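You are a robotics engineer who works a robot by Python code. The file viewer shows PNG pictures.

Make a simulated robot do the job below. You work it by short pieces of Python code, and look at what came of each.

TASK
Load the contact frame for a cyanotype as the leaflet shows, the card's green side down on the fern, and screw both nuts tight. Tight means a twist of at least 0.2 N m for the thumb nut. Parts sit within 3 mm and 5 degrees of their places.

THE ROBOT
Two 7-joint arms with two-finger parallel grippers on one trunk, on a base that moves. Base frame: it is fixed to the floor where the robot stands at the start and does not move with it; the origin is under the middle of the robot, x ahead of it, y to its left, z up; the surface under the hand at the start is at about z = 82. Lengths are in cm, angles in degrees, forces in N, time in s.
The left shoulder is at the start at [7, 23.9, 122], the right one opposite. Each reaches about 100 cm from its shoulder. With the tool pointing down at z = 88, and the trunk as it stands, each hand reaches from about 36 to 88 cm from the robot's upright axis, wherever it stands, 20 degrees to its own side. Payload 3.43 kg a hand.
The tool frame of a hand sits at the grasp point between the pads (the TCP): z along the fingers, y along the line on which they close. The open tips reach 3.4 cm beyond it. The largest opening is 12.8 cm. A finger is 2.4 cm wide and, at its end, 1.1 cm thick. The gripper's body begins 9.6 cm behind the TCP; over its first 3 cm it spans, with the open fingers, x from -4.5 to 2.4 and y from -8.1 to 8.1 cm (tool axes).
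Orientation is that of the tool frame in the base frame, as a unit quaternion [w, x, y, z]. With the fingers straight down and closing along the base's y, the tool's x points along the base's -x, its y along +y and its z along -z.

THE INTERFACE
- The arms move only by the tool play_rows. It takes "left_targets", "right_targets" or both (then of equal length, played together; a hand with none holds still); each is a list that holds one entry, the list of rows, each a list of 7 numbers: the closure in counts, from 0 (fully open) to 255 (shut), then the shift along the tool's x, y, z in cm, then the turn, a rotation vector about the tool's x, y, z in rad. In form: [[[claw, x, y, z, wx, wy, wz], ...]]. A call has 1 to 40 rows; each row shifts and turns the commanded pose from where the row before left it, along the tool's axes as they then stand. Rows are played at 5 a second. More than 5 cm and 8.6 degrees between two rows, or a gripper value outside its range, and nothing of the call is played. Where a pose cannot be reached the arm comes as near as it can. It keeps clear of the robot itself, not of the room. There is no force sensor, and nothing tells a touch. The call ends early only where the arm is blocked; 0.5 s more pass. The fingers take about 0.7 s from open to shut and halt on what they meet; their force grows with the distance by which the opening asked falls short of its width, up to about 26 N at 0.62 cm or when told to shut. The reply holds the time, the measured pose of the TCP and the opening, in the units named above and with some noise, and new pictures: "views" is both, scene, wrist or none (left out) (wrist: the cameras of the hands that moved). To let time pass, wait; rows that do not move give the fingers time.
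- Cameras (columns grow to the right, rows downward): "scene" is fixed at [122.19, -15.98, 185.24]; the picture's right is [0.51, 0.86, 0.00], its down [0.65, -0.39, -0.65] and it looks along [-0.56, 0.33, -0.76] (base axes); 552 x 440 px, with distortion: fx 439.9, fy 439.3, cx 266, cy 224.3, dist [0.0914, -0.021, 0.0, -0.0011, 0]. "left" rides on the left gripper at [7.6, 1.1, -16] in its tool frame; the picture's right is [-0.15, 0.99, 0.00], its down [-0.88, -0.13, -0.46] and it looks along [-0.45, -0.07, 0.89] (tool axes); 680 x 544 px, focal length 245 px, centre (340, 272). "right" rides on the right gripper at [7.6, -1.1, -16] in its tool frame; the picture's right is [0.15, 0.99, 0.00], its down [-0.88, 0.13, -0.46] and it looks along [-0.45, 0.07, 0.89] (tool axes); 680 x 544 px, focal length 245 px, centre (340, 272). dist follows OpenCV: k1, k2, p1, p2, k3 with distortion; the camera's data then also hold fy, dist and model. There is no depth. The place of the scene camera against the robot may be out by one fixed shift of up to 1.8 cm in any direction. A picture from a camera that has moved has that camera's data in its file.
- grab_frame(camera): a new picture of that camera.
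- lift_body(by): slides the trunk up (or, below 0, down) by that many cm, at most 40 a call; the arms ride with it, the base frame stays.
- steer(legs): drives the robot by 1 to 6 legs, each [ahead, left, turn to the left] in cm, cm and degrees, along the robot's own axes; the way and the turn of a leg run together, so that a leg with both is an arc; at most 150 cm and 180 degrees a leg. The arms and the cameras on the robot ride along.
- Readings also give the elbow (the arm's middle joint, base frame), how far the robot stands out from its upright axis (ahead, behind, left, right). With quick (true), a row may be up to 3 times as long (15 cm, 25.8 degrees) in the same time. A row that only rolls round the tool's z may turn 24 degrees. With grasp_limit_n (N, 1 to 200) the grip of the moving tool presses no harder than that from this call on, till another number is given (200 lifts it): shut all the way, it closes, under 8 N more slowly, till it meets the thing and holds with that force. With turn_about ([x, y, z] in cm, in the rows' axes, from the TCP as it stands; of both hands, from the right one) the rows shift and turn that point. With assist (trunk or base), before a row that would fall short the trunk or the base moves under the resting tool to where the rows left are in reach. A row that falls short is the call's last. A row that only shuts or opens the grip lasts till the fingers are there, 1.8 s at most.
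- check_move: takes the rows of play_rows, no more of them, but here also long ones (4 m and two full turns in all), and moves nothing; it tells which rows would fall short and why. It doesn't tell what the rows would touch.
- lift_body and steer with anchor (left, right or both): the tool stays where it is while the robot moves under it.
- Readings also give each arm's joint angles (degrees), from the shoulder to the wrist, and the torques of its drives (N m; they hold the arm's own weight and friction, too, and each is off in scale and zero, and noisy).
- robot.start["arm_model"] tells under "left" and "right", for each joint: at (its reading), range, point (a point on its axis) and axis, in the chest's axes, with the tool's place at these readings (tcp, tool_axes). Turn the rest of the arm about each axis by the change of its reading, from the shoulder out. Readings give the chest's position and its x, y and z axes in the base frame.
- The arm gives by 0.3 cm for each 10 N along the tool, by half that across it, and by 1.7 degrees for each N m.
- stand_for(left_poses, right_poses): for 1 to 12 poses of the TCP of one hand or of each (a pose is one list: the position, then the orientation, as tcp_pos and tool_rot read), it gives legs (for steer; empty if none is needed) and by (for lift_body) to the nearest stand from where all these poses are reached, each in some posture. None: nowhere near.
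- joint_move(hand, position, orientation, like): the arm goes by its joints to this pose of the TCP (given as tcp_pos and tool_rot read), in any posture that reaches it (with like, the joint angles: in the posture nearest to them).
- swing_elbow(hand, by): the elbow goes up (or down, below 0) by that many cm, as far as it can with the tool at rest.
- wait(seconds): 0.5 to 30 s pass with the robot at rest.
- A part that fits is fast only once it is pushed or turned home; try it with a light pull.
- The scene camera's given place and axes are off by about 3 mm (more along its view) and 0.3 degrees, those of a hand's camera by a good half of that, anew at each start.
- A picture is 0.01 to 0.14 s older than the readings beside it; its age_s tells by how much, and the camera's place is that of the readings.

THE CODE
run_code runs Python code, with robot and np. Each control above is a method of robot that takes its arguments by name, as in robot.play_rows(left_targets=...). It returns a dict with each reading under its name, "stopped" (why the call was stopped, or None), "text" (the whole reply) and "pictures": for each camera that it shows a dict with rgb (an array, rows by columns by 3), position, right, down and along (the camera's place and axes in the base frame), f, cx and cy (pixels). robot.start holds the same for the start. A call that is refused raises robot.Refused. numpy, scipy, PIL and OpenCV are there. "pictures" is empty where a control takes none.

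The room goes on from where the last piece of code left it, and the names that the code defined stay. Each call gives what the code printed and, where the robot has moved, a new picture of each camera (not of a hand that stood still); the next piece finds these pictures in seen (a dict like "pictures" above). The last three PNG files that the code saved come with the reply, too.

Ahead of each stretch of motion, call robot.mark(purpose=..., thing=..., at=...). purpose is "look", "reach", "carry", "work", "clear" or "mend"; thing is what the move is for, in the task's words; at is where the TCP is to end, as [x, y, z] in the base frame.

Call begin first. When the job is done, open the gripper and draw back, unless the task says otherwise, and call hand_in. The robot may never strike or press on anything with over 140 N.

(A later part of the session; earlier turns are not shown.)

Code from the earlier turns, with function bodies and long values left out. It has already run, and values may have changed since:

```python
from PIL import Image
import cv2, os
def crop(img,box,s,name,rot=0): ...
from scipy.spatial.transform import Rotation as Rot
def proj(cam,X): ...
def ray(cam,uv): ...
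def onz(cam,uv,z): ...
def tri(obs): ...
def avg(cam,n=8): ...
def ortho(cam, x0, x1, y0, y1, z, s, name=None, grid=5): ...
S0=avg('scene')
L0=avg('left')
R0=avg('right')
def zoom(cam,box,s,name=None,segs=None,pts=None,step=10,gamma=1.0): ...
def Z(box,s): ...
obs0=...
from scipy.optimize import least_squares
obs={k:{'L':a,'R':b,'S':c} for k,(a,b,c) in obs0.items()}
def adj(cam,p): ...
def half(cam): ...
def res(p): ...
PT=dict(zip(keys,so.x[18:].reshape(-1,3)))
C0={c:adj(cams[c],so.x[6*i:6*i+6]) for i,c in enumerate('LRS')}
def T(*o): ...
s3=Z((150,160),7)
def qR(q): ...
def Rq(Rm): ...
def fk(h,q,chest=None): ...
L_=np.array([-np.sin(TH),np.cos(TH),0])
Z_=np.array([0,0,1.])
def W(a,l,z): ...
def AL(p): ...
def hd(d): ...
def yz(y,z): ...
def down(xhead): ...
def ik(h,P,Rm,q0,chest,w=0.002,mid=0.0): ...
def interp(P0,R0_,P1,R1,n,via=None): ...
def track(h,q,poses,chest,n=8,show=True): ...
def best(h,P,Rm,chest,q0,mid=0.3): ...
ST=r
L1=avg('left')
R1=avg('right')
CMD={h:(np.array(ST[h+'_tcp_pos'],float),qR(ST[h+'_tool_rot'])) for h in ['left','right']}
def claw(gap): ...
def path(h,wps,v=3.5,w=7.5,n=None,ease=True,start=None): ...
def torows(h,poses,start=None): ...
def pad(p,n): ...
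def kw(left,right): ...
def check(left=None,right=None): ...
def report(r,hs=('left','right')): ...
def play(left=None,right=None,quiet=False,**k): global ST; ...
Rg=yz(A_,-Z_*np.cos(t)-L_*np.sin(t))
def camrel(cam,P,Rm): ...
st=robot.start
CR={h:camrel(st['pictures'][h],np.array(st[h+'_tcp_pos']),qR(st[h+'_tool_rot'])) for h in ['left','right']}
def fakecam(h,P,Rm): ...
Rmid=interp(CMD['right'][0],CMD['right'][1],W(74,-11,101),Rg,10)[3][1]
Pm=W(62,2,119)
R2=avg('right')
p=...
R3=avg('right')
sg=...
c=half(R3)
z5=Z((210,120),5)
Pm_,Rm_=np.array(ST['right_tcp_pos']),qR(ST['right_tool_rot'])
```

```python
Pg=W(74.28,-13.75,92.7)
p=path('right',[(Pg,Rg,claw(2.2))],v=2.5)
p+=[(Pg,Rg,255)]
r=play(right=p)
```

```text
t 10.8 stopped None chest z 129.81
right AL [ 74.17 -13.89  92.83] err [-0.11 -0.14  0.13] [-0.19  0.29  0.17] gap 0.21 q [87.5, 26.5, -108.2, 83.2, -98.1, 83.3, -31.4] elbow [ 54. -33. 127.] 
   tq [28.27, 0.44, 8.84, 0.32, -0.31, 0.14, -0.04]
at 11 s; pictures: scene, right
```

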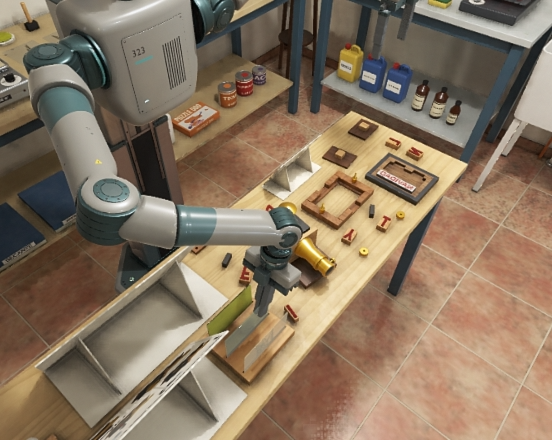

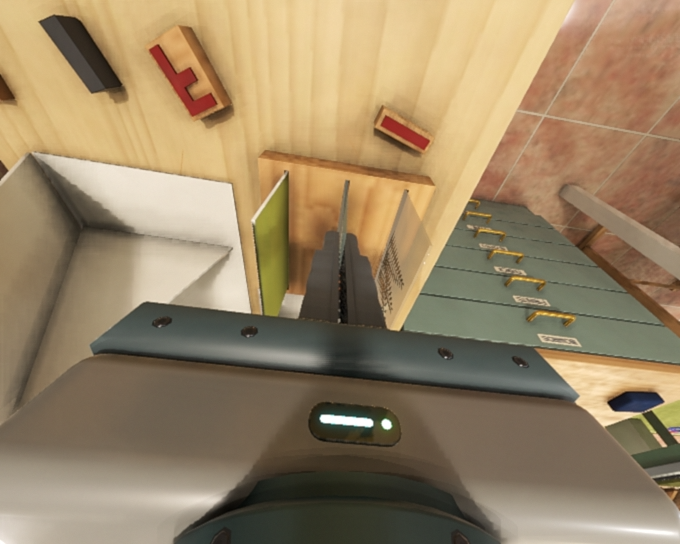

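```python
def chestnow(): return (np.array(ST['chest position']),np.array(ST['chest axes']).T)
ch=chestnow()
def meas(h): return np.array(ST[h+'_tcp_pos'],float),qR(ST[h+'_tool_rot'])
Pm_,_=meas('right')
SH={'c':Rg.T@(W(74.17,-18.8,87.4)-Pm_),'u':Rg.T@L_,'v':Rg.T@Z_}; print(SH)
def hand_pose(C,h,pitch,sign):
    z=hd(h)*np.cos(np.radians(pitch))-Z_*np.sin(np.radians(pitch))
    Rr=yz(sign*Z_,z); Pr=C-Rr@SH['c']
    n=sign*Rr[:,1]; u=Rr@SH['u']
    x=u if u@hd(140)>0 else -u
    Rl=yz(np.cross(-n,x),-n)
    return Pr,Rr,Rl,n
for C in [W(60,20,110)]:
  for sign in (1,-1):
    for h,pitch in [(45,0),(60,0),(80,0),(60,25),(80,25),(95,30)]:
        Pr,Rr,Rl,n=hand_pose(C,h,pitch,sign)
        q,e=best('right',Pr,Rr,ch,[60,30,-80,120,-120,40,-40*sign],mid=0.2)
        ql,el=best('left',C+n*3,Rl,ch,[100,40,-95,110,100,-85,30])
        print(sign,h,pitch,'R',q.round(0),round(e,2),AL(fk('right',q,ch)[2][3]).round(0),'L',ql.round(0),round(el,2),round(np.degrees(Rot.from_matrix(Rr@Rg.T).magnitude())))
```

```text
{'c': array([-3.33369722e+00, -2.61643455e-03,  6.51481114e+00]), 'u': array([ 9.65925826e-01,  2.61317761e-17, -2.58819045e-01]), 'v': array([-2.58819045e-01,  2.75444433e-18, -9.65925826e-01])}
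1 45 0 R [ -24.  -23.  -31.  133. -164.   33. -134.] 3.95 [ 1.  2. 93.] L [ 106.   33. -100.  115.  102.  -83.   31.] 0.0 97
1 60 0 R [ -11.  -15.  -30.  138. -164.   52. -119.] 0.0 [ 9. -3. 89.] L [ 106.   33. -100.  115.  102.  -83.   46.] 0.0 103
1 80 0 R [   9.   10.  -32.  135. -138.   48. -106.] 0.0 [ 23. -22.  88.] L [ 106.   33. -100.  115.  102.  -83.   66.] 0.0 112
1 60 25 R [  87.   13. -100.  143. -164.   87.    3.] 1.04 [ 57. -23. 127.] L [ 95.  39. -91. 101. 119. -86.  28.] 0.0 82
1 80 25 R [  46.   22.  -56.  140. -145.   72.  -60.] 0.0 [ 45. -30. 103.] L [ 92.  44. -86. 108. 113. -80.  50.] 0.0 94
1 95 30 R [  61.   31.  -64.  131. -119.   55.  -73.] 0.0 [ 48. -36. 113.] L [ 86.  48. -79. 112. 110. -75.  64.] 0.0 101
-1 45 0 R [ -18.  -23.  -24.  137. -164.   43.   50.] 1.97 [ 5.  2. 92.] L [ 106.   33. -100.  115.  102.  -83.    1.] 0.0 172
-1 60 0 R [  -2.   -6.  -24.  137. -158.   52.   69.] 0.0 [ 16. -10.  87.] L [ 106.   33. -100.  115.  102.  -83.   16.] 0.0 161
-1 80 0 R [  14.   14.  -27.  128. -127.   46.   69.] 0.0 [ 27. -25.  90.] L [ 106.   33. -100.  115.  102.  -83.   36.] 0.0 148
-1 60 25 R [  41.   15.  -53.  142. -164.   89.  127.] 0.0 [ 43. -25.  99.] L [ 95.  39. -91. 101. 119. -86.  -2.] 0.0 153
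-1 80 25 R [  43.   23.  -45.  133. -135.   69.  106.] 0.0 [ 43. -31. 102.] L [ 92.  44. -86. 108. 113. -80.  20.] 0.0 137
-1 95 30 R [  63.   32.  -63.  121. -109.   51.   94.] 0.0 [ 49. -37. 114.] L [ 86.  48. -79. 112. 110. -75.  34.] 0.0 123
at 11 s; pictures: none, as the robot has not moved
```

```python
for C in [W(67,24,106),W(64,27,105)]:
  for sign in (1,-1):
    for h,pitch in [(70,25),(85,25),(85,15)]:
        Pr,Rr,Rl,n=hand_pose(C,h,pitch,sign)
        q,e=best('right',Pr,Rr,ch,[60,30,-80,120,-120,40,-40*sign],mid=0.2)
        ql,el=best('left',C+n*3,Rl,ch,[100,40,-95,110,100,-85,30])
        print(sign,h,pitch,AL(Pr).round(0),'R',q.round(0),round(e,2),AL(fk('right',q,ch)[2][3]).round(0),'L',ql.round(0),round(el,2),round(np.degrees(Rot.from_matrix(Rr@Rg.T).magnitude())))
CH=W(66,25,106)
Pr,Rr,Rl,n=hand_pose(CH,80,25,1)
def slerp(Ra,Rb,f): return Ra@Rot.from_rotvec(Rot.from_matrix(Ra.T@Rb).as_rotvec()*f).as_matrix()
p1=path('right',[(Pg+Z_*3.5,Rg)],v=1.2,ease=False)
p2=path('right',[(W(74,-12.5,104),Rg),(W(71,-3,110),slerp(Rg,Rr,0.35)),(Pr,Rr)],start=p1[-1][:2])
print(len(p1),len(p2)); check(right=p1+p2)
# clearance of sheet corners to obstacles
def corners(P,Rm): return [P+Rm@(SH['c']+a*7.5*SH['u']+b*5*SH['v']) for a in(-1,1) for b in (-1,1)]
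for P_,R_,g in p1+p2: print(AL(P_).round(0),[AL(c).round(0).tolist() for c in corners(P_,R_)])
```

```text
1 70 25 [ 61.  21. 109.] R [  46.   15.  -63.  127. -160.   70.  -54.] 0.0 [ 46. -25. 102.] L [ 90.  40. -89.  89. 114. -86.  25.] 0.0 87
1 85 25 [ 62.  20. 109.] R [  48.   21.  -58.  122. -136.   57.  -74.] 0.0 [ 46. -29. 103.] L [ 87.  43. -85.  95. 110. -81.  42.] 0.0 97
1 85 15 [ 61.  20. 108.] R [  33.   17.  -46.  122. -136.   51.  -90.] 0.0 [ 39. -27.  96.] L [ 93.  41. -92.  99. 105. -82.  49.] 0.0 104
-1 70 25 [ 66.  17. 109.] R [  39.   15.  -48.  123. -151.   68.  109.] 0.0 [ 43. -25.  99.] L [ 90.  40. -89.  89. 114. -86.  -5.] 0.0 145
-1 85 25 [ 68.  17. 109.] R [  49.   23.  -54.  113. -126.   53.   95.] 0.0 [ 46. -30. 105.] L [ 87.  43. -85.  95. 110. -81.  12.] 0.0 133
-1 85 15 [ 68.  17. 108.] R [  38.   20.  -45.  113. -125.   46.   82.] 0.0 [ 41. -29.  99.] L [ 93.  41. -92.  99. 105. -82.  19.] 0.0 137
1 70 25 [ 58.  24. 108.] R [  39.    8.  -60.  128. -164.   75.  -60.] 0.44 [ 43. -19.  98.] L [ 89.  45. -89.  96. 114. -85.  26.] 0.0 87
1 85 25 [ 59.  23. 108.] R [  44.   16.  -59.  124. -143.   60.  -72.] 0.0 [ 45. -26. 101.] L [ 86.  49. -85. 101. 110. -80.  42.] 0.0 97
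1 85 15 [ 58.  23. 107.] R [  28.   12.  -47.  123. -143.   54.  -90.] 0.0 [ 36. -23.  94.] L [ 92.  47. -91. 105. 104. -81.  49.] 0.0 104
-1 70 25 [ 63.  20. 108.] R [  37.   11.  -51.  125. -157.   71.  111.] 0.0 [ 42. -22.  97.] L [ 89.  45. -89.  96. 114. -85.  -4.] 0.0 145
-1 85 25 [ 65.  20. 108.] R [  45.   18.  -53.  116. -133.   57.   97.] 0.0 [ 45. -27. 102.] L [ 86.  49. -85. 101. 110. -80.  12.] 0.0 133
-1 85 15 [ 65.  20. 107.] R [  33.   15.  -44.  116. -132.   50.   83.] 0.0 [ 39. -25.  96.] L [ 92.  47. -91. 105. 104. -81.  19.] 0.0 137
3 16
every row is in reach
[ 74. -14.  94.] [[74.0, -26.0, 83.0], [74.0, -26.0, 93.0], [74.0, -11.0, 83.0], [74.0, -11.0, 93.0]]
[ 74. -14.  95.] [[74.0, -26.0, 85.0], [74.0, -26.0, 95.0], [74.0, -11.0, 85.0], [74.0, -11.0, 95.0]]
[ 74. -14.  96.] [[74.0, -26.0, 86.0], [74.0, -26.0, 96.0], [74.0, -11.0, 86.0], [74.0, -11.0, 96.0]]
[ 74. -14.  98.] [[74.0, -26.0, 88.0], [74.0, -26.0, 98.0], [74.0, -11.0, 88.0], [74.0, -11.0, 98.0]]
[ 74. -13. 102.] [[74.0, -25.0, 92.0], [74.0, -25.0, 102.0], [74.0, -10.0, 92.0], [74.0, -10.0, 102.0]]
[ 74. -12. 105.] [[74.0, -24.0, 94.0], [74.0, -25.0, 104.0], [74.0, -9.0, 94.0], [74.0, -10.0, 104.0]]
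[ 74. -11. 106.] [[76.0, -22.0, 95.0], [75.0, -23.0, 105.0], [74.0, -7.0, 96.0], [73.0, -8.0, 106.0]]
[ 73.  -9. 108.] [[77.0, -19.0, 96.0], [75.0, -21.0, 106.0], [74.0, -4.0, 98.0], [72.0, -6.0, 108.0]]
[ 72.  -6. 109.] [[78.0, -15.0, 97.0], [76.0, -18.0, 107.0], [73.0, -1.0, 100.0], [71.0, -4.0, 109.0]]
[ 71.  -3. 110.] [[78.0, -11.0, 98.0], [76.0, -14.0, 107.0], [73.0, 2.0, 101.0], [70.0, -1.0, 110.0]]
[ 70.  -1. 110.] [[79.0, -7.0, 98.0], [76.0, -11.0, 107.0], [72.0, 5.0, 101.0], [69.0, 1.0, 110.0]]
[ 69.   2. 110.] [[79.0, -3.0, 98.0], [76.0, -8.0, 107.0], [71.0, 9.0, 102.0], [68.0, 4.0, 110.0]]
[ 68.   4. 110.] [[79.0, 1.0, 99.0], [76.0, -4.0, 106.0], [70.0, 12.0, 103.0], [67.0, 6.0, 110.0]]
[ 67.   7. 110.] [[79.0, 6.0, 99.0], [76.0, -1.0, 106.0], [68.0, 15.0, 103.0], [65.0, 9.0, 110.0]]
[ 66.  10. 110.] [[79.0, 10.0, 100.0], [76.0, 4.0, 107.0], [67.0, 19.0, 104.0], [64.0, 12.0, 110.0]]
[ 64.  13. 110.] [[78.0, 15.0, 101.0], [75.0, 8.0, 107.0], [65.0, 22.0, 104.0], [62.0, 15.0, 110.0]]
[ 63.  16. 109.] [[76.0, 20.0, 102.0], [74.0, 12.0, 107.0], [63.0, 26.0, 104.0], [60.0, 18.0, 110.0]]
[ 61.  20. 109.] [[75.0, 25.0, 103.0], [73.0, 17.0, 107.0], [61.0, 30.0, 105.0], [59.0, 21.0, 109.0]]
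[ 60.  21. 109.] [[74.0, 28.0, 103.0], [72.0, 19.0, 107.0], [60.0, 31.0, 105.0], [58.0, 22.0, 109.0]]
at 11 s; pictures: scene
```

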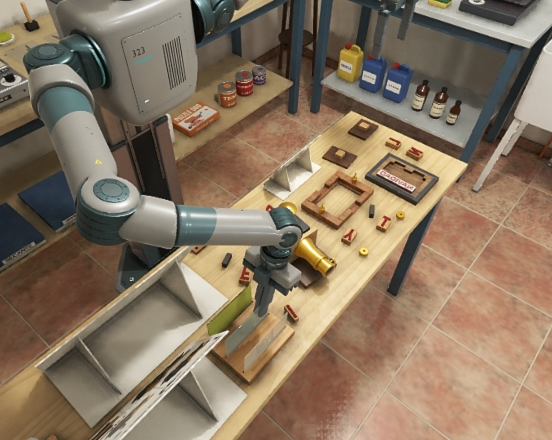

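```python
def dleaf(p):
    a,l,z=AL(p); best_=1e9
    for (a0,l0) in [(43.4,-14.2),(64.0,-29.1)]:
        d=np.array([15.0,26.4]); Ln=np.linalg.norm(d); d=d/Ln
        s=np.clip(np.array([a-a0,z-82])@d,0,Ln); q=np.array([a0,82])+s*d
        best_=min(best_,np.sqrt((a-q[0])**2+(z-q[1])**2+max(0,l-l0)**2))
    return best_
def simarm(h,poses,q=None,mid=0.02):
    q=np.array(ST[h+'_joint angles']) if q is None else q; ch=chestnow(); cl=1e9; we=0
    for P_,R_,g in poses:
        q,e=ik(h,P_,R_,q,ch,mid=mid); we=max(we,e)
        pts=fk(h,q,ch)[2]
        for i,j in [(2,3),(3,4),(4,5)]:
            for f in np.linspace(0,1,6): cl=min(cl,dleaf(pts[i]*(1-f)+pts[j]*f))
    return q,AL(pts[3]),cl,we
for CH in [W(66,25,108),W(66,28,110)]:
  for sign in (1,-1):
    for h,pitch in [(80,40),(95,30),(95,40),(108,40)]:
        Pr,Rr,Rl,n=hand_pose(CH,h,pitch,sign)
        p2=path('right',[(W(74,-12.5,104),Rg),(W(72,-3,111),slerp(Rg,Rr,0.3)),(Pr,Rr)],start=p1[-1][:2])
        q,el,cl,we=simarm('right',p2)
        ql,e2=best('left',CH+n*3,Rl,ch,[100,40,-95,110,100,-85,30])
        print(sign,h,pitch,len(p2),q.round(0),el.round(0),round(cl,1),round(we,2),'L',ql.round(0),round(e2,2))
```

```text
1 80 40 15 [  88.   19.  -92.  121. -131.   54.  -36.] [ 56. -27. 128.] 18.6 0.0 L [ 81.  45. -77.  87. 122. -86.  28.] 0.0
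1 95 30 17 [  81.   27.  -91.  118. -121.   32.  -64.] [ 53. -33. 124.] 14.9 0.0 L [ 84.  49. -80.  99. 111. -79.  51.] 0.0
1 95 40 16 [  86.   23.  -89.  115. -110.   43.  -68.] [ 55. -30. 127.] 18.6 0.0 L [ 75.  50. -70.  96. 116. -78.  45.] 0.0
1 108 40 18 [  82.   24.  -83.  107.  -88.   46. -100.] [ 54. -31. 124.] 16.5 0.0 L [ 72.  54. -66. 104. 109. -72.  60.] 0.0
-1 80 40 21 [  84.   23.  -87.  114. -123.   50.  129.] [ 55. -30. 126.] 17.8 0.0 L [ 81.  45. -77.  87. 122. -86.  -2.] 0.0
-1 95 30 20 [  84.   28.  -93.  107. -102.   26.   96.] [ 54. -33. 126.] 15.7 0.0 L [ 84.  49. -79.  99. 111. -79.  21.] 0.0
-1 95 40 20 [ 91.  24. -95. 104. -95.  36.  96.] [ 55. -31. 130.] 18.6 0.0 L [ 75.  50. -70.  96. 116. -79.  15.] 0.0
-1 108 40 18 [ 89.  21. -93.  93. -70.  40.  62.] [ 55. -29. 129.] 18.6 0.0 L [ 72.  54. -66. 104. 109. -72.  30.] 0.0
1 80 40 16 [  90.   15.  -91.  118. -129.   55.  -35.] [ 57. -24. 130.] 18.5 0.0 L [ 84.  48. -79.  86. 125. -89.  26.] 0.0
1 95 30 17 [  83.   23.  -89.  116. -121.   35.  -62.] [ 55. -30. 125.] 16.2 0.0 L [ 87.  52. -80.  98. 114. -81.  48.] 0.0
1 95 40 16 [  88.   19.  -88.  112. -110.   45.  -66.] [ 56. -27. 128.] 18.6 0.0 L [ 78.  53. -71.  95. 119. -81.  42.] 0.0
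1 108 40 18 [ 84.  20. -82. 104. -89.  47. -98.] [ 56. -28. 126.] 17.4 0.0 L [ 74.  57. -66. 103. 113. -74.  57.] 0.0
-1 80 40 21 [  87.   19.  -88.  112. -122.   51.  131.] [ 56. -28. 128.] 18.7 0.0 L [ 84.  48. -79.  86. 125. -89.  -4.] 0.0
-1 95 30 20 [  86.   24.  -92.  105. -103.   27.  100.] [ 55. -31. 127.] 17.7 0.0 L [ 87.  52. -80.  98. 114. -81.  18.] 0.0
-1 95 40 20 [ 93.  20. -95. 102. -95.  36.  99.] [ 56. -28. 132.] 18.6 0.0 L [ 78.  53. -71.  95. 119. -81.  12.] 0.0
-1 108 40 18 [ 91.  18. -93.  91. -69.  40.  64.] [ 56. -26. 131.] 18.6 0.0 L [ 74.  57. -66. 103. 113. -74.  27.] 0.0
at 11 s; pictures: none, as the robot has not moved
```

```python
CH=W(66,26,108)
Pr,Rr,Rl,n=hand_pose(CH,90,40,1)
robot.mark(purpose='carry',thing='glass',at=Pr.round(1).tolist())
p2=path('right',[(W(74.2,-12.5,104),Rg),(W(72,-3,111),slerp(Rg,Rr,0.3)),(Pr,Rr)],start=p1[-1][:2])
check(right=p1+p2)
k=10
r=play(right=p1+p2[:k])
print(simarm('right',p2[k:]))
if r['right_elbow'][2]>122 and not r['stopped']:
    r=play(right=p2[k:])
```

```text
every row is in reach
t 14.0 stopped None chest z 129.63
right AL [ 68.57   6.18 111.89] err [-0.25 -0.09  0.13] [-0.36  0.39 -0.04] gap 0.21 q [97.5, 28.6, -93.9, 111.7, -101.9, 67.7, -42.5] elbow [ 53. -34. 135.] 
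   tq [25.37, 0.45, 9.95, -0.27, -0.49, -0.5, 0.03]
(array([  87.23404318,   21.21087235,  -90.51270926,  116.49975836,
       -118.57976985,   45.26133278,  -55.66863816]), array([ 55.17634194, -28.60651526, 127.64059916]), np.float64(19.054594093350783), np.float64(6.220638955706797e-05))
t 15.8 stopped None chest z 130.34
right AL [ 61.24  22.28 112.21] err [-0.01 -0.05  0.02] [-0.12 -0.06  0.21] gap 0.21 q [86.8, 21.4, -90.7, 117.5, -119.9, 45.5, -54.7] elbow [ 55. -29. 128.] 
   tq [25.47, 0.31, 10.11, 0.65, -0.48, -0.85, -0.02]
at 16 s; pictures: scene, right
```

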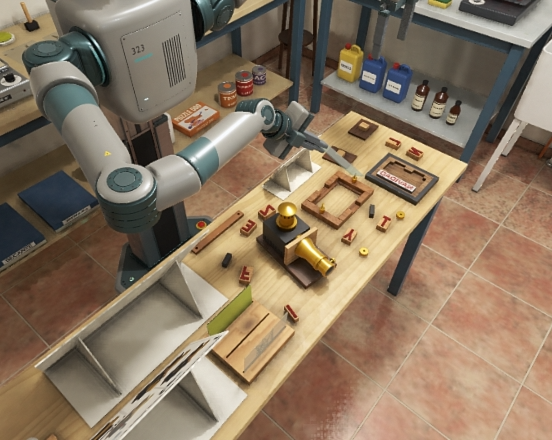

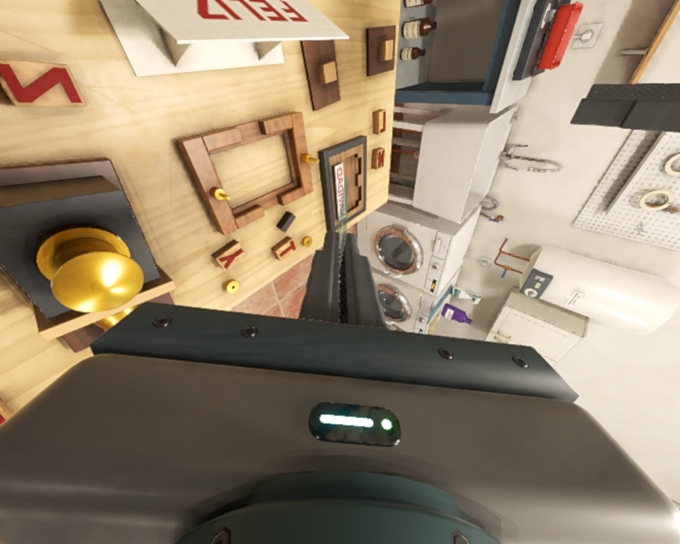

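```python
ch=chestnow()
Pm_,Rm_=meas('right'); Cs=Pm_+Rm_@SH['c']; print(AL(Cs))
Ppre=Cs+n*(3.4+6)
ql,e=best('left',Ppre,Rl,ch,[80,50,-80,96,117,-80,40]); print(ql.round(0),e,AL(Ppre))
q0=np.array(ST['left_joint angles'])
for f in np.linspace(0,1,11):
    P_,R_,pts=fk('left',q0+(ql-q0)*f,ch); print(AL(P_).round(1),'tip',AL(P_+R_[:,2]*3.4).round(1),'dist to glass plane',round((P_+R_[:,2]*3.4-Cs)@n,1),'elbow',AL(pts[3]).round(0))
```

```text
[ 65.97752337  25.95541508 108.01746897]
[ 83.  51. -75.  87. 123. -87.  34.] 6.822107062539928e-05 [ 67.90474043  31.68202471 115.21828674]
[ 56.   61.5 124.1] tip [ 56.   61.6 120.7] dist to glass plane 29.3 elbow [ 23.  70. 149.]
[ 53.7  64.7 122.2] tip [ 53.9  64.3 118.9] dist to glass plane 29.2 elbow [ 19.  72. 145.]
[ 52.5  66.  119.4] tip [ 52.7  65.2 116.1] dist to glass plane 27.3 elbow [ 17.  73. 140.]
[ 52.4  65.4 116.1] tip [ 52.7  64.2 113. ] dist to glass plane 24.4 elbow [ 17.  74. 136.]
[ 53.7  63.1 113.1] tip [ 54.   61.5 110.1] dist to glass plane 20.8 elbow [ 18.  75. 131.]
[ 55.9  59.4 110.8] tip [ 56.2  57.4 108. ] dist to glass plane 17.2 elbow [ 20.  74. 127.]
[ 58.7  54.5 109.6] tip [ 58.9  52.3 107. ] dist to glass plane 13.8 elbow [ 24.  73. 124.]
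[ 61.7  48.9 109.6] tip [ 61.6  46.5 107.2] dist to glass plane 11.0 elbow [ 29.  71. 122.]
[ 64.3  42.9 110.7] tip [ 64.   40.5 108.3] dist to glass plane 8.7 elbow [ 34.  69. 123.]
[ 66.4  37.  112.7] tip [ 65.9  34.8 110.2] dist to glass plane 7.0 elbow [ 39.  66. 124.]
[ 67.9  31.7 115.2] tip [ 67.2  29.6 112.6] dist to glass plane 6.0 elbow [ 44.  63. 128.]
at 16 s; pictures: none, as the robot has not moved
```

```python
robot.mark(purpose='reach',thing='glass',at=(Cs+n*3).round(1).tolist())
r=robot.joint_move(hand='left',position=Ppre.tolist(),orientation=Rq(Rl),like=ql.tolist())
ST=r; CMD['left']=(Ppre,Rl); report(r)
L2=avg('left'); S2=avg('scene')
def sheet_segs(P_,R_,hl=7.5,hw=5.0):
    c=P_+R_@SH['c']; u=R_@SH['u']; v=R_@SH['v']
    k=[c+a*hl*u+b*hw*v for a,b in [(1,1),(1,-1),(-1,-1),(-1,1)]]
    return [(k[i],k[(i+1)%4]) for i in range(4)]
zoom(half(L2),(220,110,460,350),5,'a.png',segs=sheet_segs(*meas('right')))
zoom(half(L2),(220,110,460,350),5,'b.png')
```

```text
t 22.0 stopped None chest z 129.67
left AL [ 67.88  31.7  115.22] err [-0.03  0.01  0.  ] [-0.13 -0.1   0.22] gap 12.8 q [82.4, 51.1, -71.9, 89.0, 122.4, -87.6, 36.6] elbow [ 44.  63. 127.] 
   tq [22.19, 2.62, 8.49, 0.48, 0.65, 0.42, -0.06]
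right AL [ 61.26  22.23 112.22] err [ 0.01 -0.1   0.03] [-0.14 -0.11  0.31] gap 0.21 q [87.6, 21.4, -90.5, 117.6, -119.1, 45.6, -54.7] elbow [ 55. -29. 128.] 
   tq [24.57, -0.09, 10.99, 1.53, -0.54, -0.83, -0.02]
at 22 s; pictures: scene, left, a.png, b.png
```

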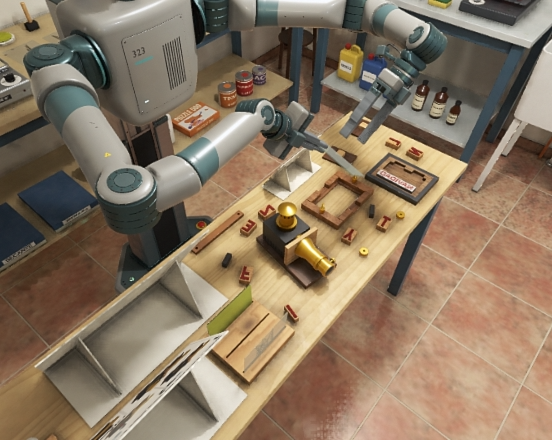

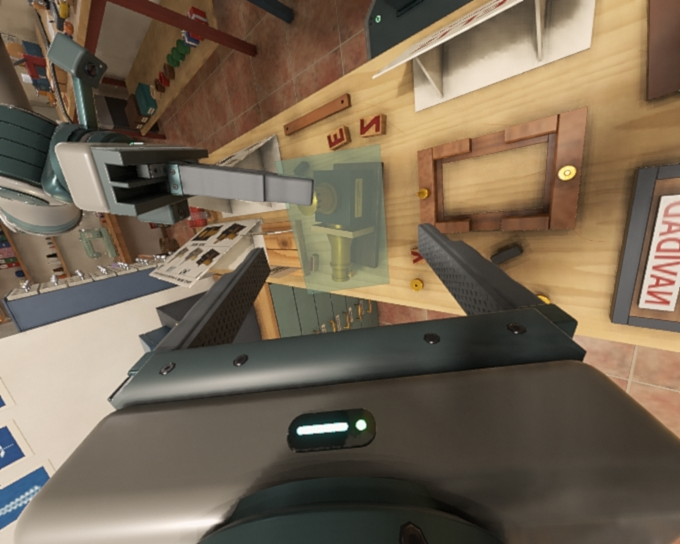

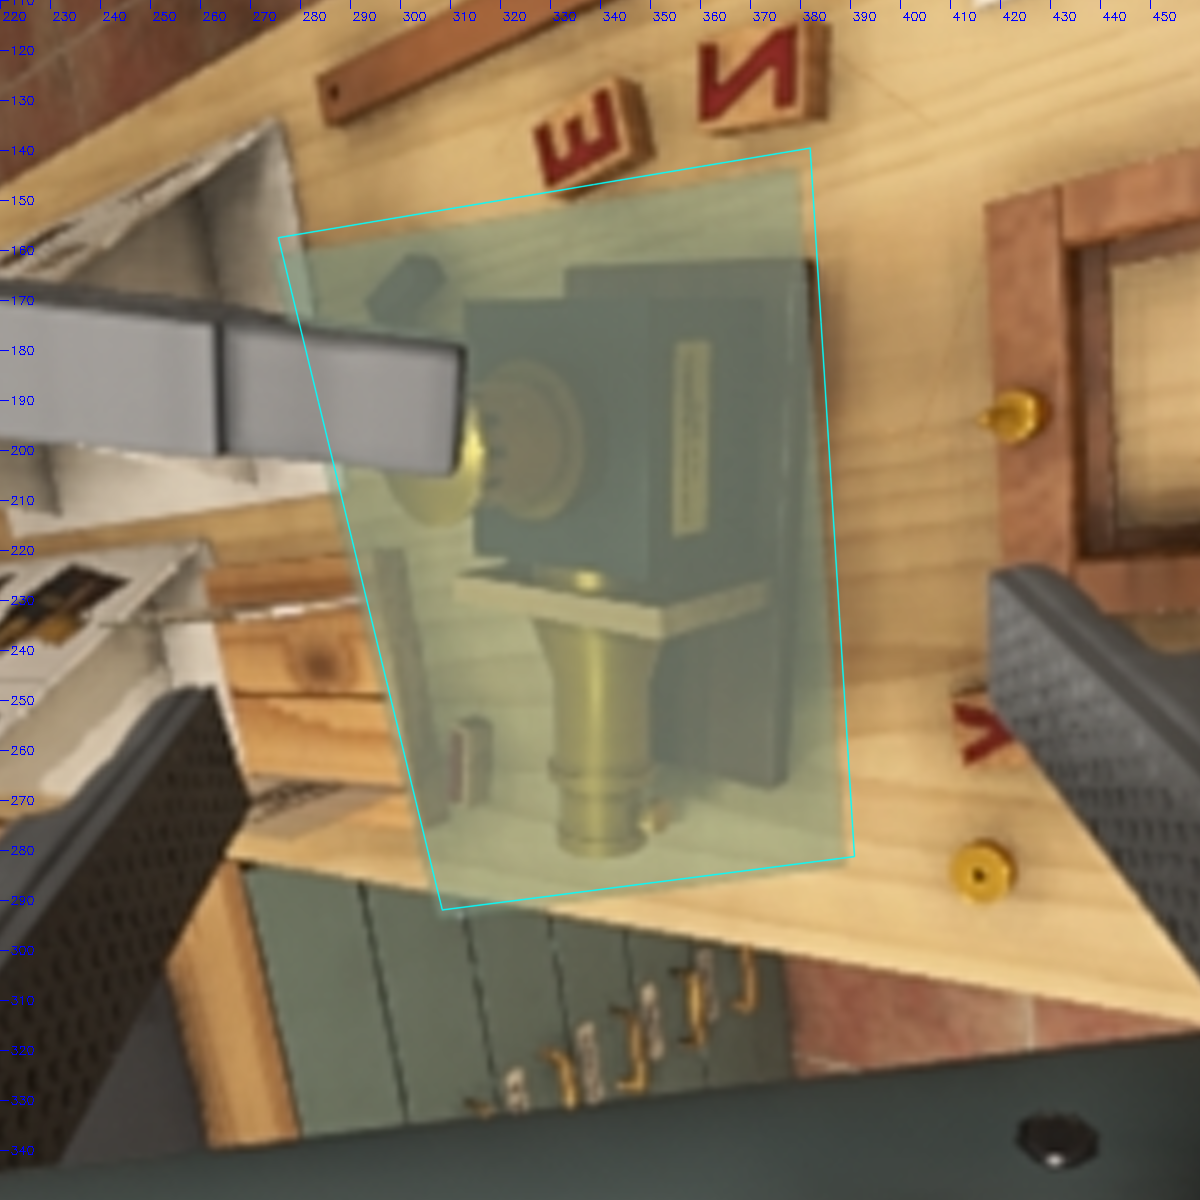

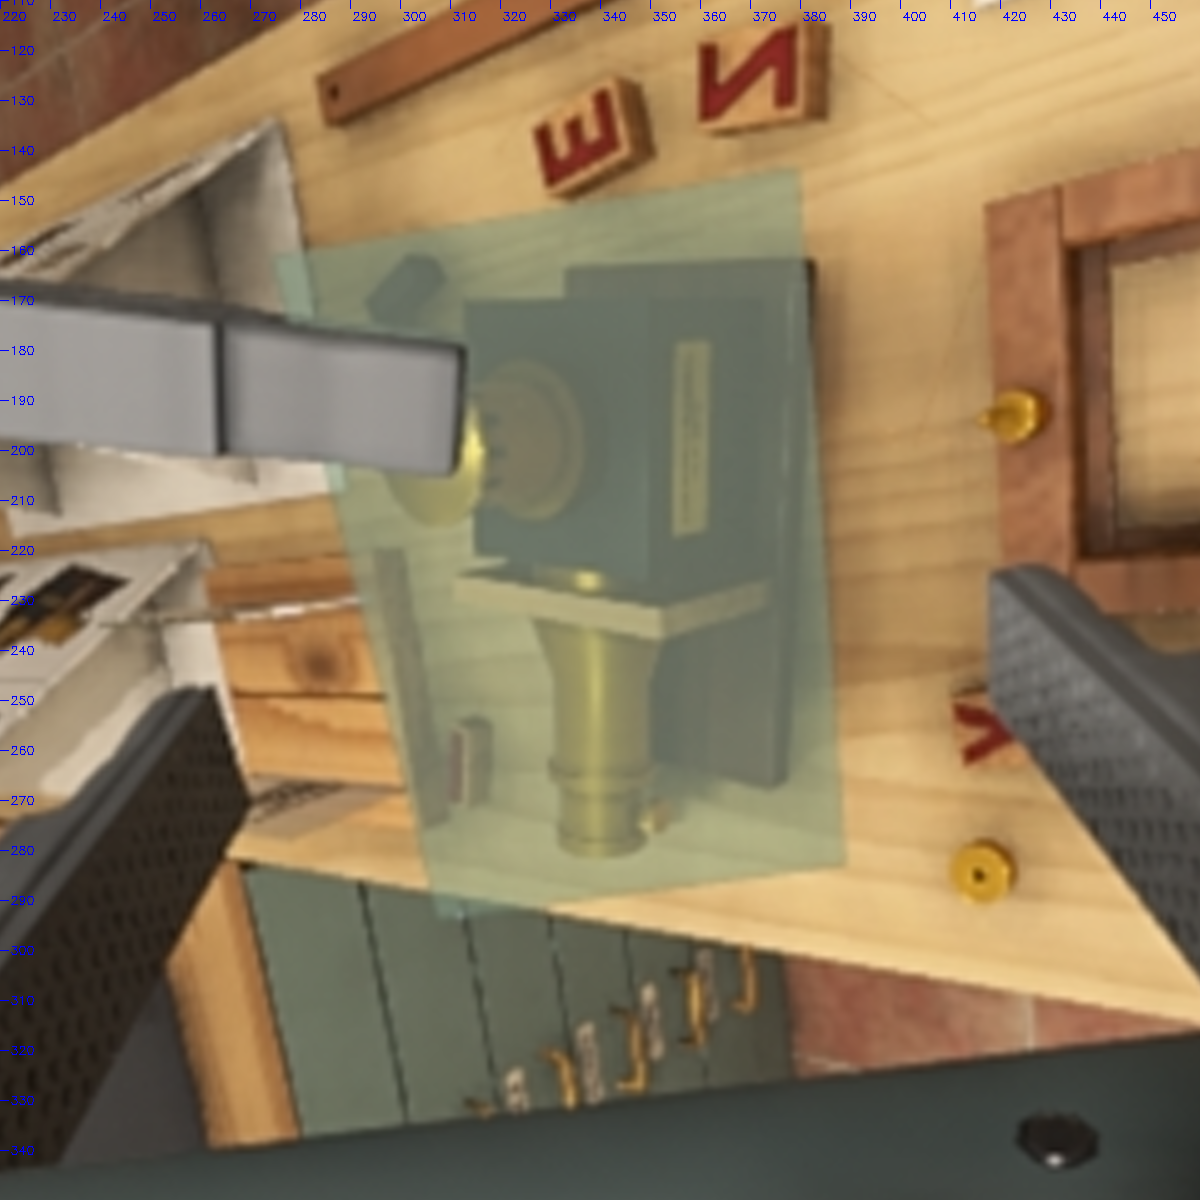

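```python
R4=avg('right')
VIEWS={'L0':('left',L0,0),'L1':('left',L1,1),'L2':('left',L2,1),'R0':('right',R0,0),'R1':('right',R1,1),'R2':('right',R2,1),'R3':('right',R3,1),'R4':('right',R4,1),'S0':('scene',S0,0)}
PW={'nutA':PT['nutA'],'nutB':PT['nutB'],'barL':np.array([38.45,23.02,83.22]),'barR':np.array([44.08,6.18,83.2])}
def dark(cam,uv,r=3.0,search=5):
    g=cam['rgb'].astype(float)[...,:2].mean(-1); gs=cv2.GaussianBlur(g,(0,0),0.8)-cv2.GaussianBlur(g,(0,0),2.5)
    u,v=int(round(uv[0])),int(round(uv[1]))
    if u<12 or v<12 or u>g.shape[1]-13 or v>g.shape[0]-13: return None
    sub=gs[v-search:v+search+1,u-search:u+search+1]; j,i=np.unravel_index(sub.argmin(),sub.shape); c=np.array([u-search+i,v-search+j],float)
    for it in range(4):
        yy,xx=np.mgrid[int(c[1])-8:int(c[1])+10,int(c[0])-8:int(c[0])+10]; yy=yy.clip(0,g.shape[0]-1);xx=xx.clip(0,g.shape[1]-1); d=np.hypot(xx-c[0],yy-c[1]); p=g[yy,xx]
        bg=np.median(p[(d>r-0.5)&(d<r+0.7)]); mn=p[d<r].min(); w=np.clip(bg-0.25*(bg-mn)-p,0,None)*(d<r)
        c=np.array([(w*xx).sum(),(w*yy).sum()])/w.sum()
    return c
def sheetview(items,name,s=8,hw=14,cols=6):
    tiles=[]
    for lab,cam,uv,extra in items:
        x0,y0=int(uv[0])-hw,int(uv[1])-hw
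        im=zoom(cam,(x0,y0,x0+2*hw,y0+2*hw),s,step=0)
        q=(np.array(uv)-[x0,y0])*s; cv2.drawMarker(im,(int(round(q[0])),int(round(q[1]))),(0,255,255),cv2.MARKER_CROSS,9,1)
        if extra is not None:
            q=(np.array(extra)-[x0,y0])*s; cv2.drawMarker(im,(int(round(q[0])),int(round(q[1]))),(255,0,255),cv2.MARKER_TILTED_CROSS,9,1)
        cv2.putText(im,lab,(2,14),0,0.5,(0,0,255),1); tiles.append(im)
    while len(tiles)%cols: tiles.append(np.zeros_like(tiles[0]))
    Image.fromarray(np.vstack([np.hstack(tiles[i:i+cols]) for i in range(0,len(tiles),cols)])).save(name)
items=[];HO={}
for vn,(h,cam,ph) in VIEWS.items():
    c=C0['S'] if h=='scene' else half(cam)
    for k,X in PW.items():
        if (X-c['position'])@c['along']<1: continue
        uv=proj(c,X); d=dark(cam,uv,r=2.6 if 'nut' in k else 3.5,search=3)
        if d is None or not np.isfinite(d).all(): continue
        HO[(vn,k)]=d; items.append((vn+' '+k,cam,d,uv))
sheetview(items,'a.png')
```

```text
at 22 s; pictures: a.png
```

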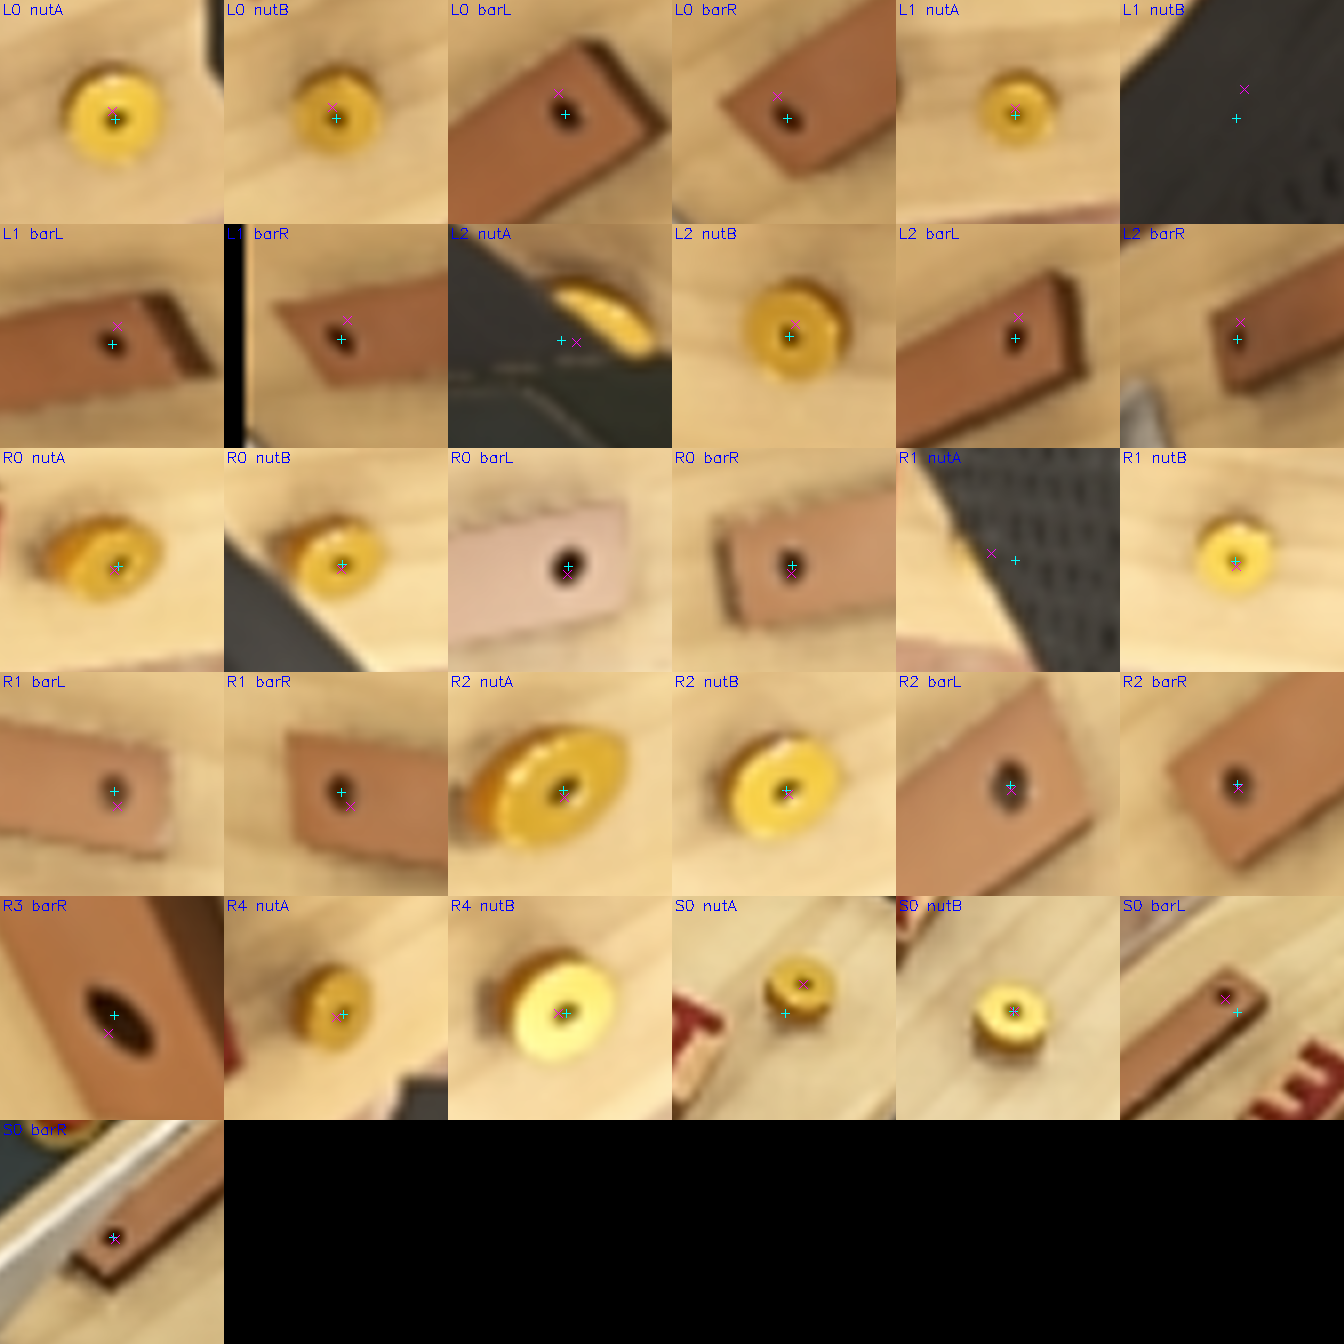

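```python
for k in [('L1','nutB'),('L2','nutA'),('R1','nutA'),('R3','barR'),('S0','nutA'),('S0','barL')]: HO.pop(k,None)
HO[('S0','nutA')]=dark(S0,obs0['nutA'][2],2.2,1); HO[('S0','barL')]=dark(S0,s3(617,374),2.5,1)
OB=[(v,k,uv,0.2) for (v,k),uv in HO.items()]
for k,o in obs.items():
    if 'nut' in k: continue
    for c,uv in o.items(): OB.append((c+'0',k,uv,0.6))
OB+=[('R3','cardTL',z5(350,410),.6),('R3','glassTR',z5(590,950),.8),('R3','glassSlotL',z5(686,272),.8),('R3','cardSlotL',z5(449,234),.8),('R3','rackNLt',z5(345,183),.6),('R3','rackFLt',z5(1026,290),.6),('R3','rackNLb',z5(360,154),.6),('R3','leafBase',z5(222,289),.6)]
def camM(cam): return np.stack([cam['right'],cam['down'],cam['along']],1)
def ortho_(M): U,_,Vt=np.linalg.svd(M); return U@Vt
def corr(cam,h,mp,vp=None):
    # mp: shift and turn in camera axes ; vp: per view noise in base axes
    o=half(cam); M=ortho_(camM(cam)); o['position']=cam['position']+M@mp[:3]; M=M@Rot.from_rotvec(mp[3:6]).as_matrix()
    if vp is not None: o['position']=o['position']+vp[:3]; M=Rot.from_rotvec(vp[3:]).as_matrix()@M
    o['right'],o['down'],o['along']=M.T
    if len(mp)>6:
        o['f']=o['f']*(1+mp[6])
        if 'fy' in o: o['fy']=o['fy']*(1+mp[6])
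    return o
HS=['left','right','scene']
def BA(OB,P0,extra=None,show=True):
    ks=sorted({o[1] for o in OB}); vs=sorted({o[0] for o in OB})
    def unpack(x):
        mp={h:x[7*i:7*i+7] for i,h in enumerate(HS)}; vp={v:x[21+6*i:27+6*i] for i,v in enumerate(vs)}
        X={k:x[21+6*len(vs)+3*i:][:3] for i,k in enumerate(ks)}; return mp,vp,X
    def f(x):
        mp,vp,X=unpack(x); cs={v:corr(VIEWS[v][1],VIEWS[v][0],mp[VIEWS[v][0]],vp[v]) for v in vs}
        r=[(proj(cs[v],X[k])-uv)/s for v,k,uv,s in OB]
        r+=[mp[h]/([.15]*3+[.003]*3+[.002]) for h in HS[:2]]+[mp['scene']/([1]*3+[.005]*3+[.002])]
        r+=[vp[v]/([.03]*3+[.0012]*3) for v in vs]
        if extra: r+=extra(mp,X,cs)
        return np.concatenate(r)
    x0=np.r_[np.zeros(21+6*len(vs)),np.concatenate([P0[k] for k in ks])]
    s=least_squares(f,x0,loss='soft_l1',x_scale='jac'); mp,vp,X=unpack(s.x)
    cov=np.linalg.pinv(s.jac.T@s.jac); sd=np.sqrt(np.diag(cov))
    if show:
        print('rms',np.sqrt(np.mean(s.fun[:2*len(OB)]**2)))
        for i,h in enumerate(HS): print(h,mp[h].round(4),'+-',sd[7*i:7*i+7].round(4))
        for i,o in enumerate(OB):
            if np.abs(s.fun[2*i:2*i+2]).max()>2.2: print('  out',o[0],o[1],s.fun[2*i:2*i+2].round(1))
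    return mp,vp,X
MP,VP,XW=BA(OB,{**PT,**PW})
for k in XW: print(k,AL(XW[k]).round(2))
def toolpose(cam,h):
    Rm=ortho_(camM(cam))@ortho_(CR[h]['R']).T; return cam['position']-Rm@CR[h]['p'],Rm
def intool(cam,h):
    # the corrected camera in tool axes
    M=ortho_(CR[h]['R']); c={'position':CR[h]['p'],'right':M[:,0],'down':M[:,1],'along':M[:,2],'f':cam['f'],'cx':cam['cx'],'cy':cam['cy'],'rgb':cam['rgb']}
    return corr(c,h,MP[h])
zz=Z((220,110),5); ct=intool(L2,'left')
def ony(c,uv,y): d=ray(c,uv); return c['position']+d*(y-c['position'][1])/d[1]
for uv,y in [((990,572),6.4),((992,690),6.4),((215,688),-6.4),((252,800),-6.4)]: print(ony(ct,zz(*uv),y).round(2), onz(ct,zz(*uv),3.4).round(2))
```

```text
rms 0.5389697493381497
left [-0.0767 -0.0561 -0.1012  0.0015  0.0004  0.0034 -0.0004] +- [0.1147 0.1135 0.1212 0.002  0.0019 0.0019 0.0018]
right [-0.0451  0.1691 -0.0262 -0.0024 -0.0004  0.0005  0.    ] +- [0.0877 0.1209 0.0953 0.0021 0.0018 0.0016 0.0017]
scene [-1.0872e+00 -4.3150e-01 -2.2120e-01 -1.8000e-03  3.1000e-03 -7.1000e-03
 -2.0000e-04] +- [0.392  0.4506 0.3494 0.0035 0.0031 0.0025 0.0019]
FL [70.48 45.26 84.61]
FR [70.55 25.05 84.53]
NL [56.58 45.18 84.58]
NR [56.57 24.98 84.23]
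barL [43.89  9.47 83.22]
barR [43.85 -8.32 83.23]
cardSlotL [ 68.56 -11.21  84.32]
cardTL [ 68.07 -11.59  92.55]
cardTR [ 68.01 -26.3   92.51]
fernSlotL [ 79.64 -11.17  84.34]
glassSlotL [ 74.1  -11.18  84.37]
glassSlotR [ 73.96 -26.74  84.54]
glassTR [ 74.12 -26.53  92.41]
leafBase [ 62.53 -14.17  82.3 ]
nutA [82.03 42.41 83.46]
nutB [81.27 22.85 83.49]
rackFLt [ 82.09 -10.46  84.06]
rackNLb [ 66.08 -10.45  82.16]
rackNLt [ 66.17 -10.45  84.24]
studL [63.32 43.75 88.68]
studR [63.63 26.22 88.35]
[1.42 6.4  2.8 ] [1.22 6.57 3.4 ]
[-0.54  6.4   2.71] [-0.85  6.6   3.4 ]
[ 1.14 -6.4   3.39] [ 1.14 -6.4   3.4 ]
[-1.05 -6.4   3.48] [-1.01 -6.37  3.4 ]
at 22 s; pictures: none, as the robot has not moved
```

```python
from scipy.ndimage import map_coordinates
def edgepts(cam,a,b,n=20,rad=4,skip=(),lo=0.08,hi=0.92,sign=0,feat=None):
    """edge points near the projected 3D segment a-b"""
    img=cam['rgb'].astype(float) if feat is None else feat[...,None]; out=[]
    for f in np.linspace(lo,hi,n):
        if any(s0<=f<=s1 for s0,s1 in skip): continue
        p=proj(cam,a+(b-a)*f); tg=proj(cam,a+(b-a)*(f+.01))-p; tg/=np.linalg.norm(tg); nm=np.array([-tg[1],tg[0]])
        ds=np.arange(-rad-1,rad+1.01,.25); pts=p+ds[:,None,None]*nm+np.array([-1.5,-.75,0,.75,1.5])[None,:,None]*tg
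        pr=np.stack([map_coordinates(img[...,c],[pts[...,1],pts[...,0]],order=1).mean(1) for c in range(img.shape[2])],-1)
        d=pr[6:]-pr[:-6]; g=np.linalg.norm(d,axis=1) if sign==0 else np.clip(sign*d.sum(1),0,None); dd=ds[3:-3]
        i=g.argmax()
        if i<2 or i>len(g)-3 or g[i]<5: continue
        m=(g>0.6*g[i])&(abs(dd-dd[i])<=1.5); w=g[m]-0.6*g[i]
        out.append(p+nm*(w@dd[m])/w.sum())
    return out
def linedist(cam,a,b,uvs):
    pa,pb=proj(cam,a),proj(cam,b); tg=(pb-pa)/np.linalg.norm(pb-pa); return (np.array(uvs)-pa)@np.array([-tg[1],tg[0]])
def rect(O,U,V,p):
    c=O+p[0]*U+p[1]*V; u=U*np.cos(p[2])+V*np.sin(p[2]); v=-U*np.sin(p[2])+V*np.cos(p[2])
    k=[c+a*p[3]*u+b*p[4]*v for a,b in [(1,1),(1,-1),(-1,-1),(-1,1)]]
    return [(k[i],k[(i+1)%4]) for i in range(4)]
def fitrect(cam,O,U,V,p0,skips={},rads=(5,2.5,2),use=(0,1,2,3),fix=None,feat=None,sign=0):
    p=np.array(p0,float)
    for rad in rads:
        E={i:edgepts(cam,*sg,rad=rad,skip=skips.get(i,()),feat=feat,sign=sign) for i,sg in enumerate(rect(O,U,V,p)) if i in use}
        def f(q):
            sg=rect(O,U,V,q); r=[linedist(cam,*sg[i],E[i]) for i in E if len(E[i])]
            r.append((q[3:]-np.array(p0[3:]))*(100 if fix else 0.01)); return np.concatenate(r)
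        s=least_squares(f,p,loss='cauchy',f_scale=0.4); p=s.x
    return p,np.median(np.abs(s.fun)),{i:len(E[i]) for i in E}
cl=corr(L2,'left',MP['left']); Pm_,Rm_=toolpose(R4,'right')
O=Pm_+Rm_@SH['c']; U=Rm_@SH['u']; V=Rm_@SH['v']
p,e,ne=fitrect(cl,O,U,V,[-.15,.1,0,7.4,4.9],skips={3:[(0.6,0.9)]}); print(p.round(3),np.degrees(p[2]),e,ne)
zoom(cl,(220,110,460,350),5,'a.png',segs=rect(O,U,V,p))
cr=corr(R4,'right',MP['right'])
zoom(cr,(290,150,400,330),7,'b.png',segs=[s for s in rect(O,U,V,p)])
zoom(cr,(290,150,400,330),7,'c.png')
```

```text
[-2.510e-01  2.190e-01  2.000e-03  7.496e+00  4.971e+00] 0.09793449867825293 0.10594895244233352 {0: 18, 1: 19, 2: 17, 3: 11}
at 22 s; pictures: a.png, b.png, c.png
```

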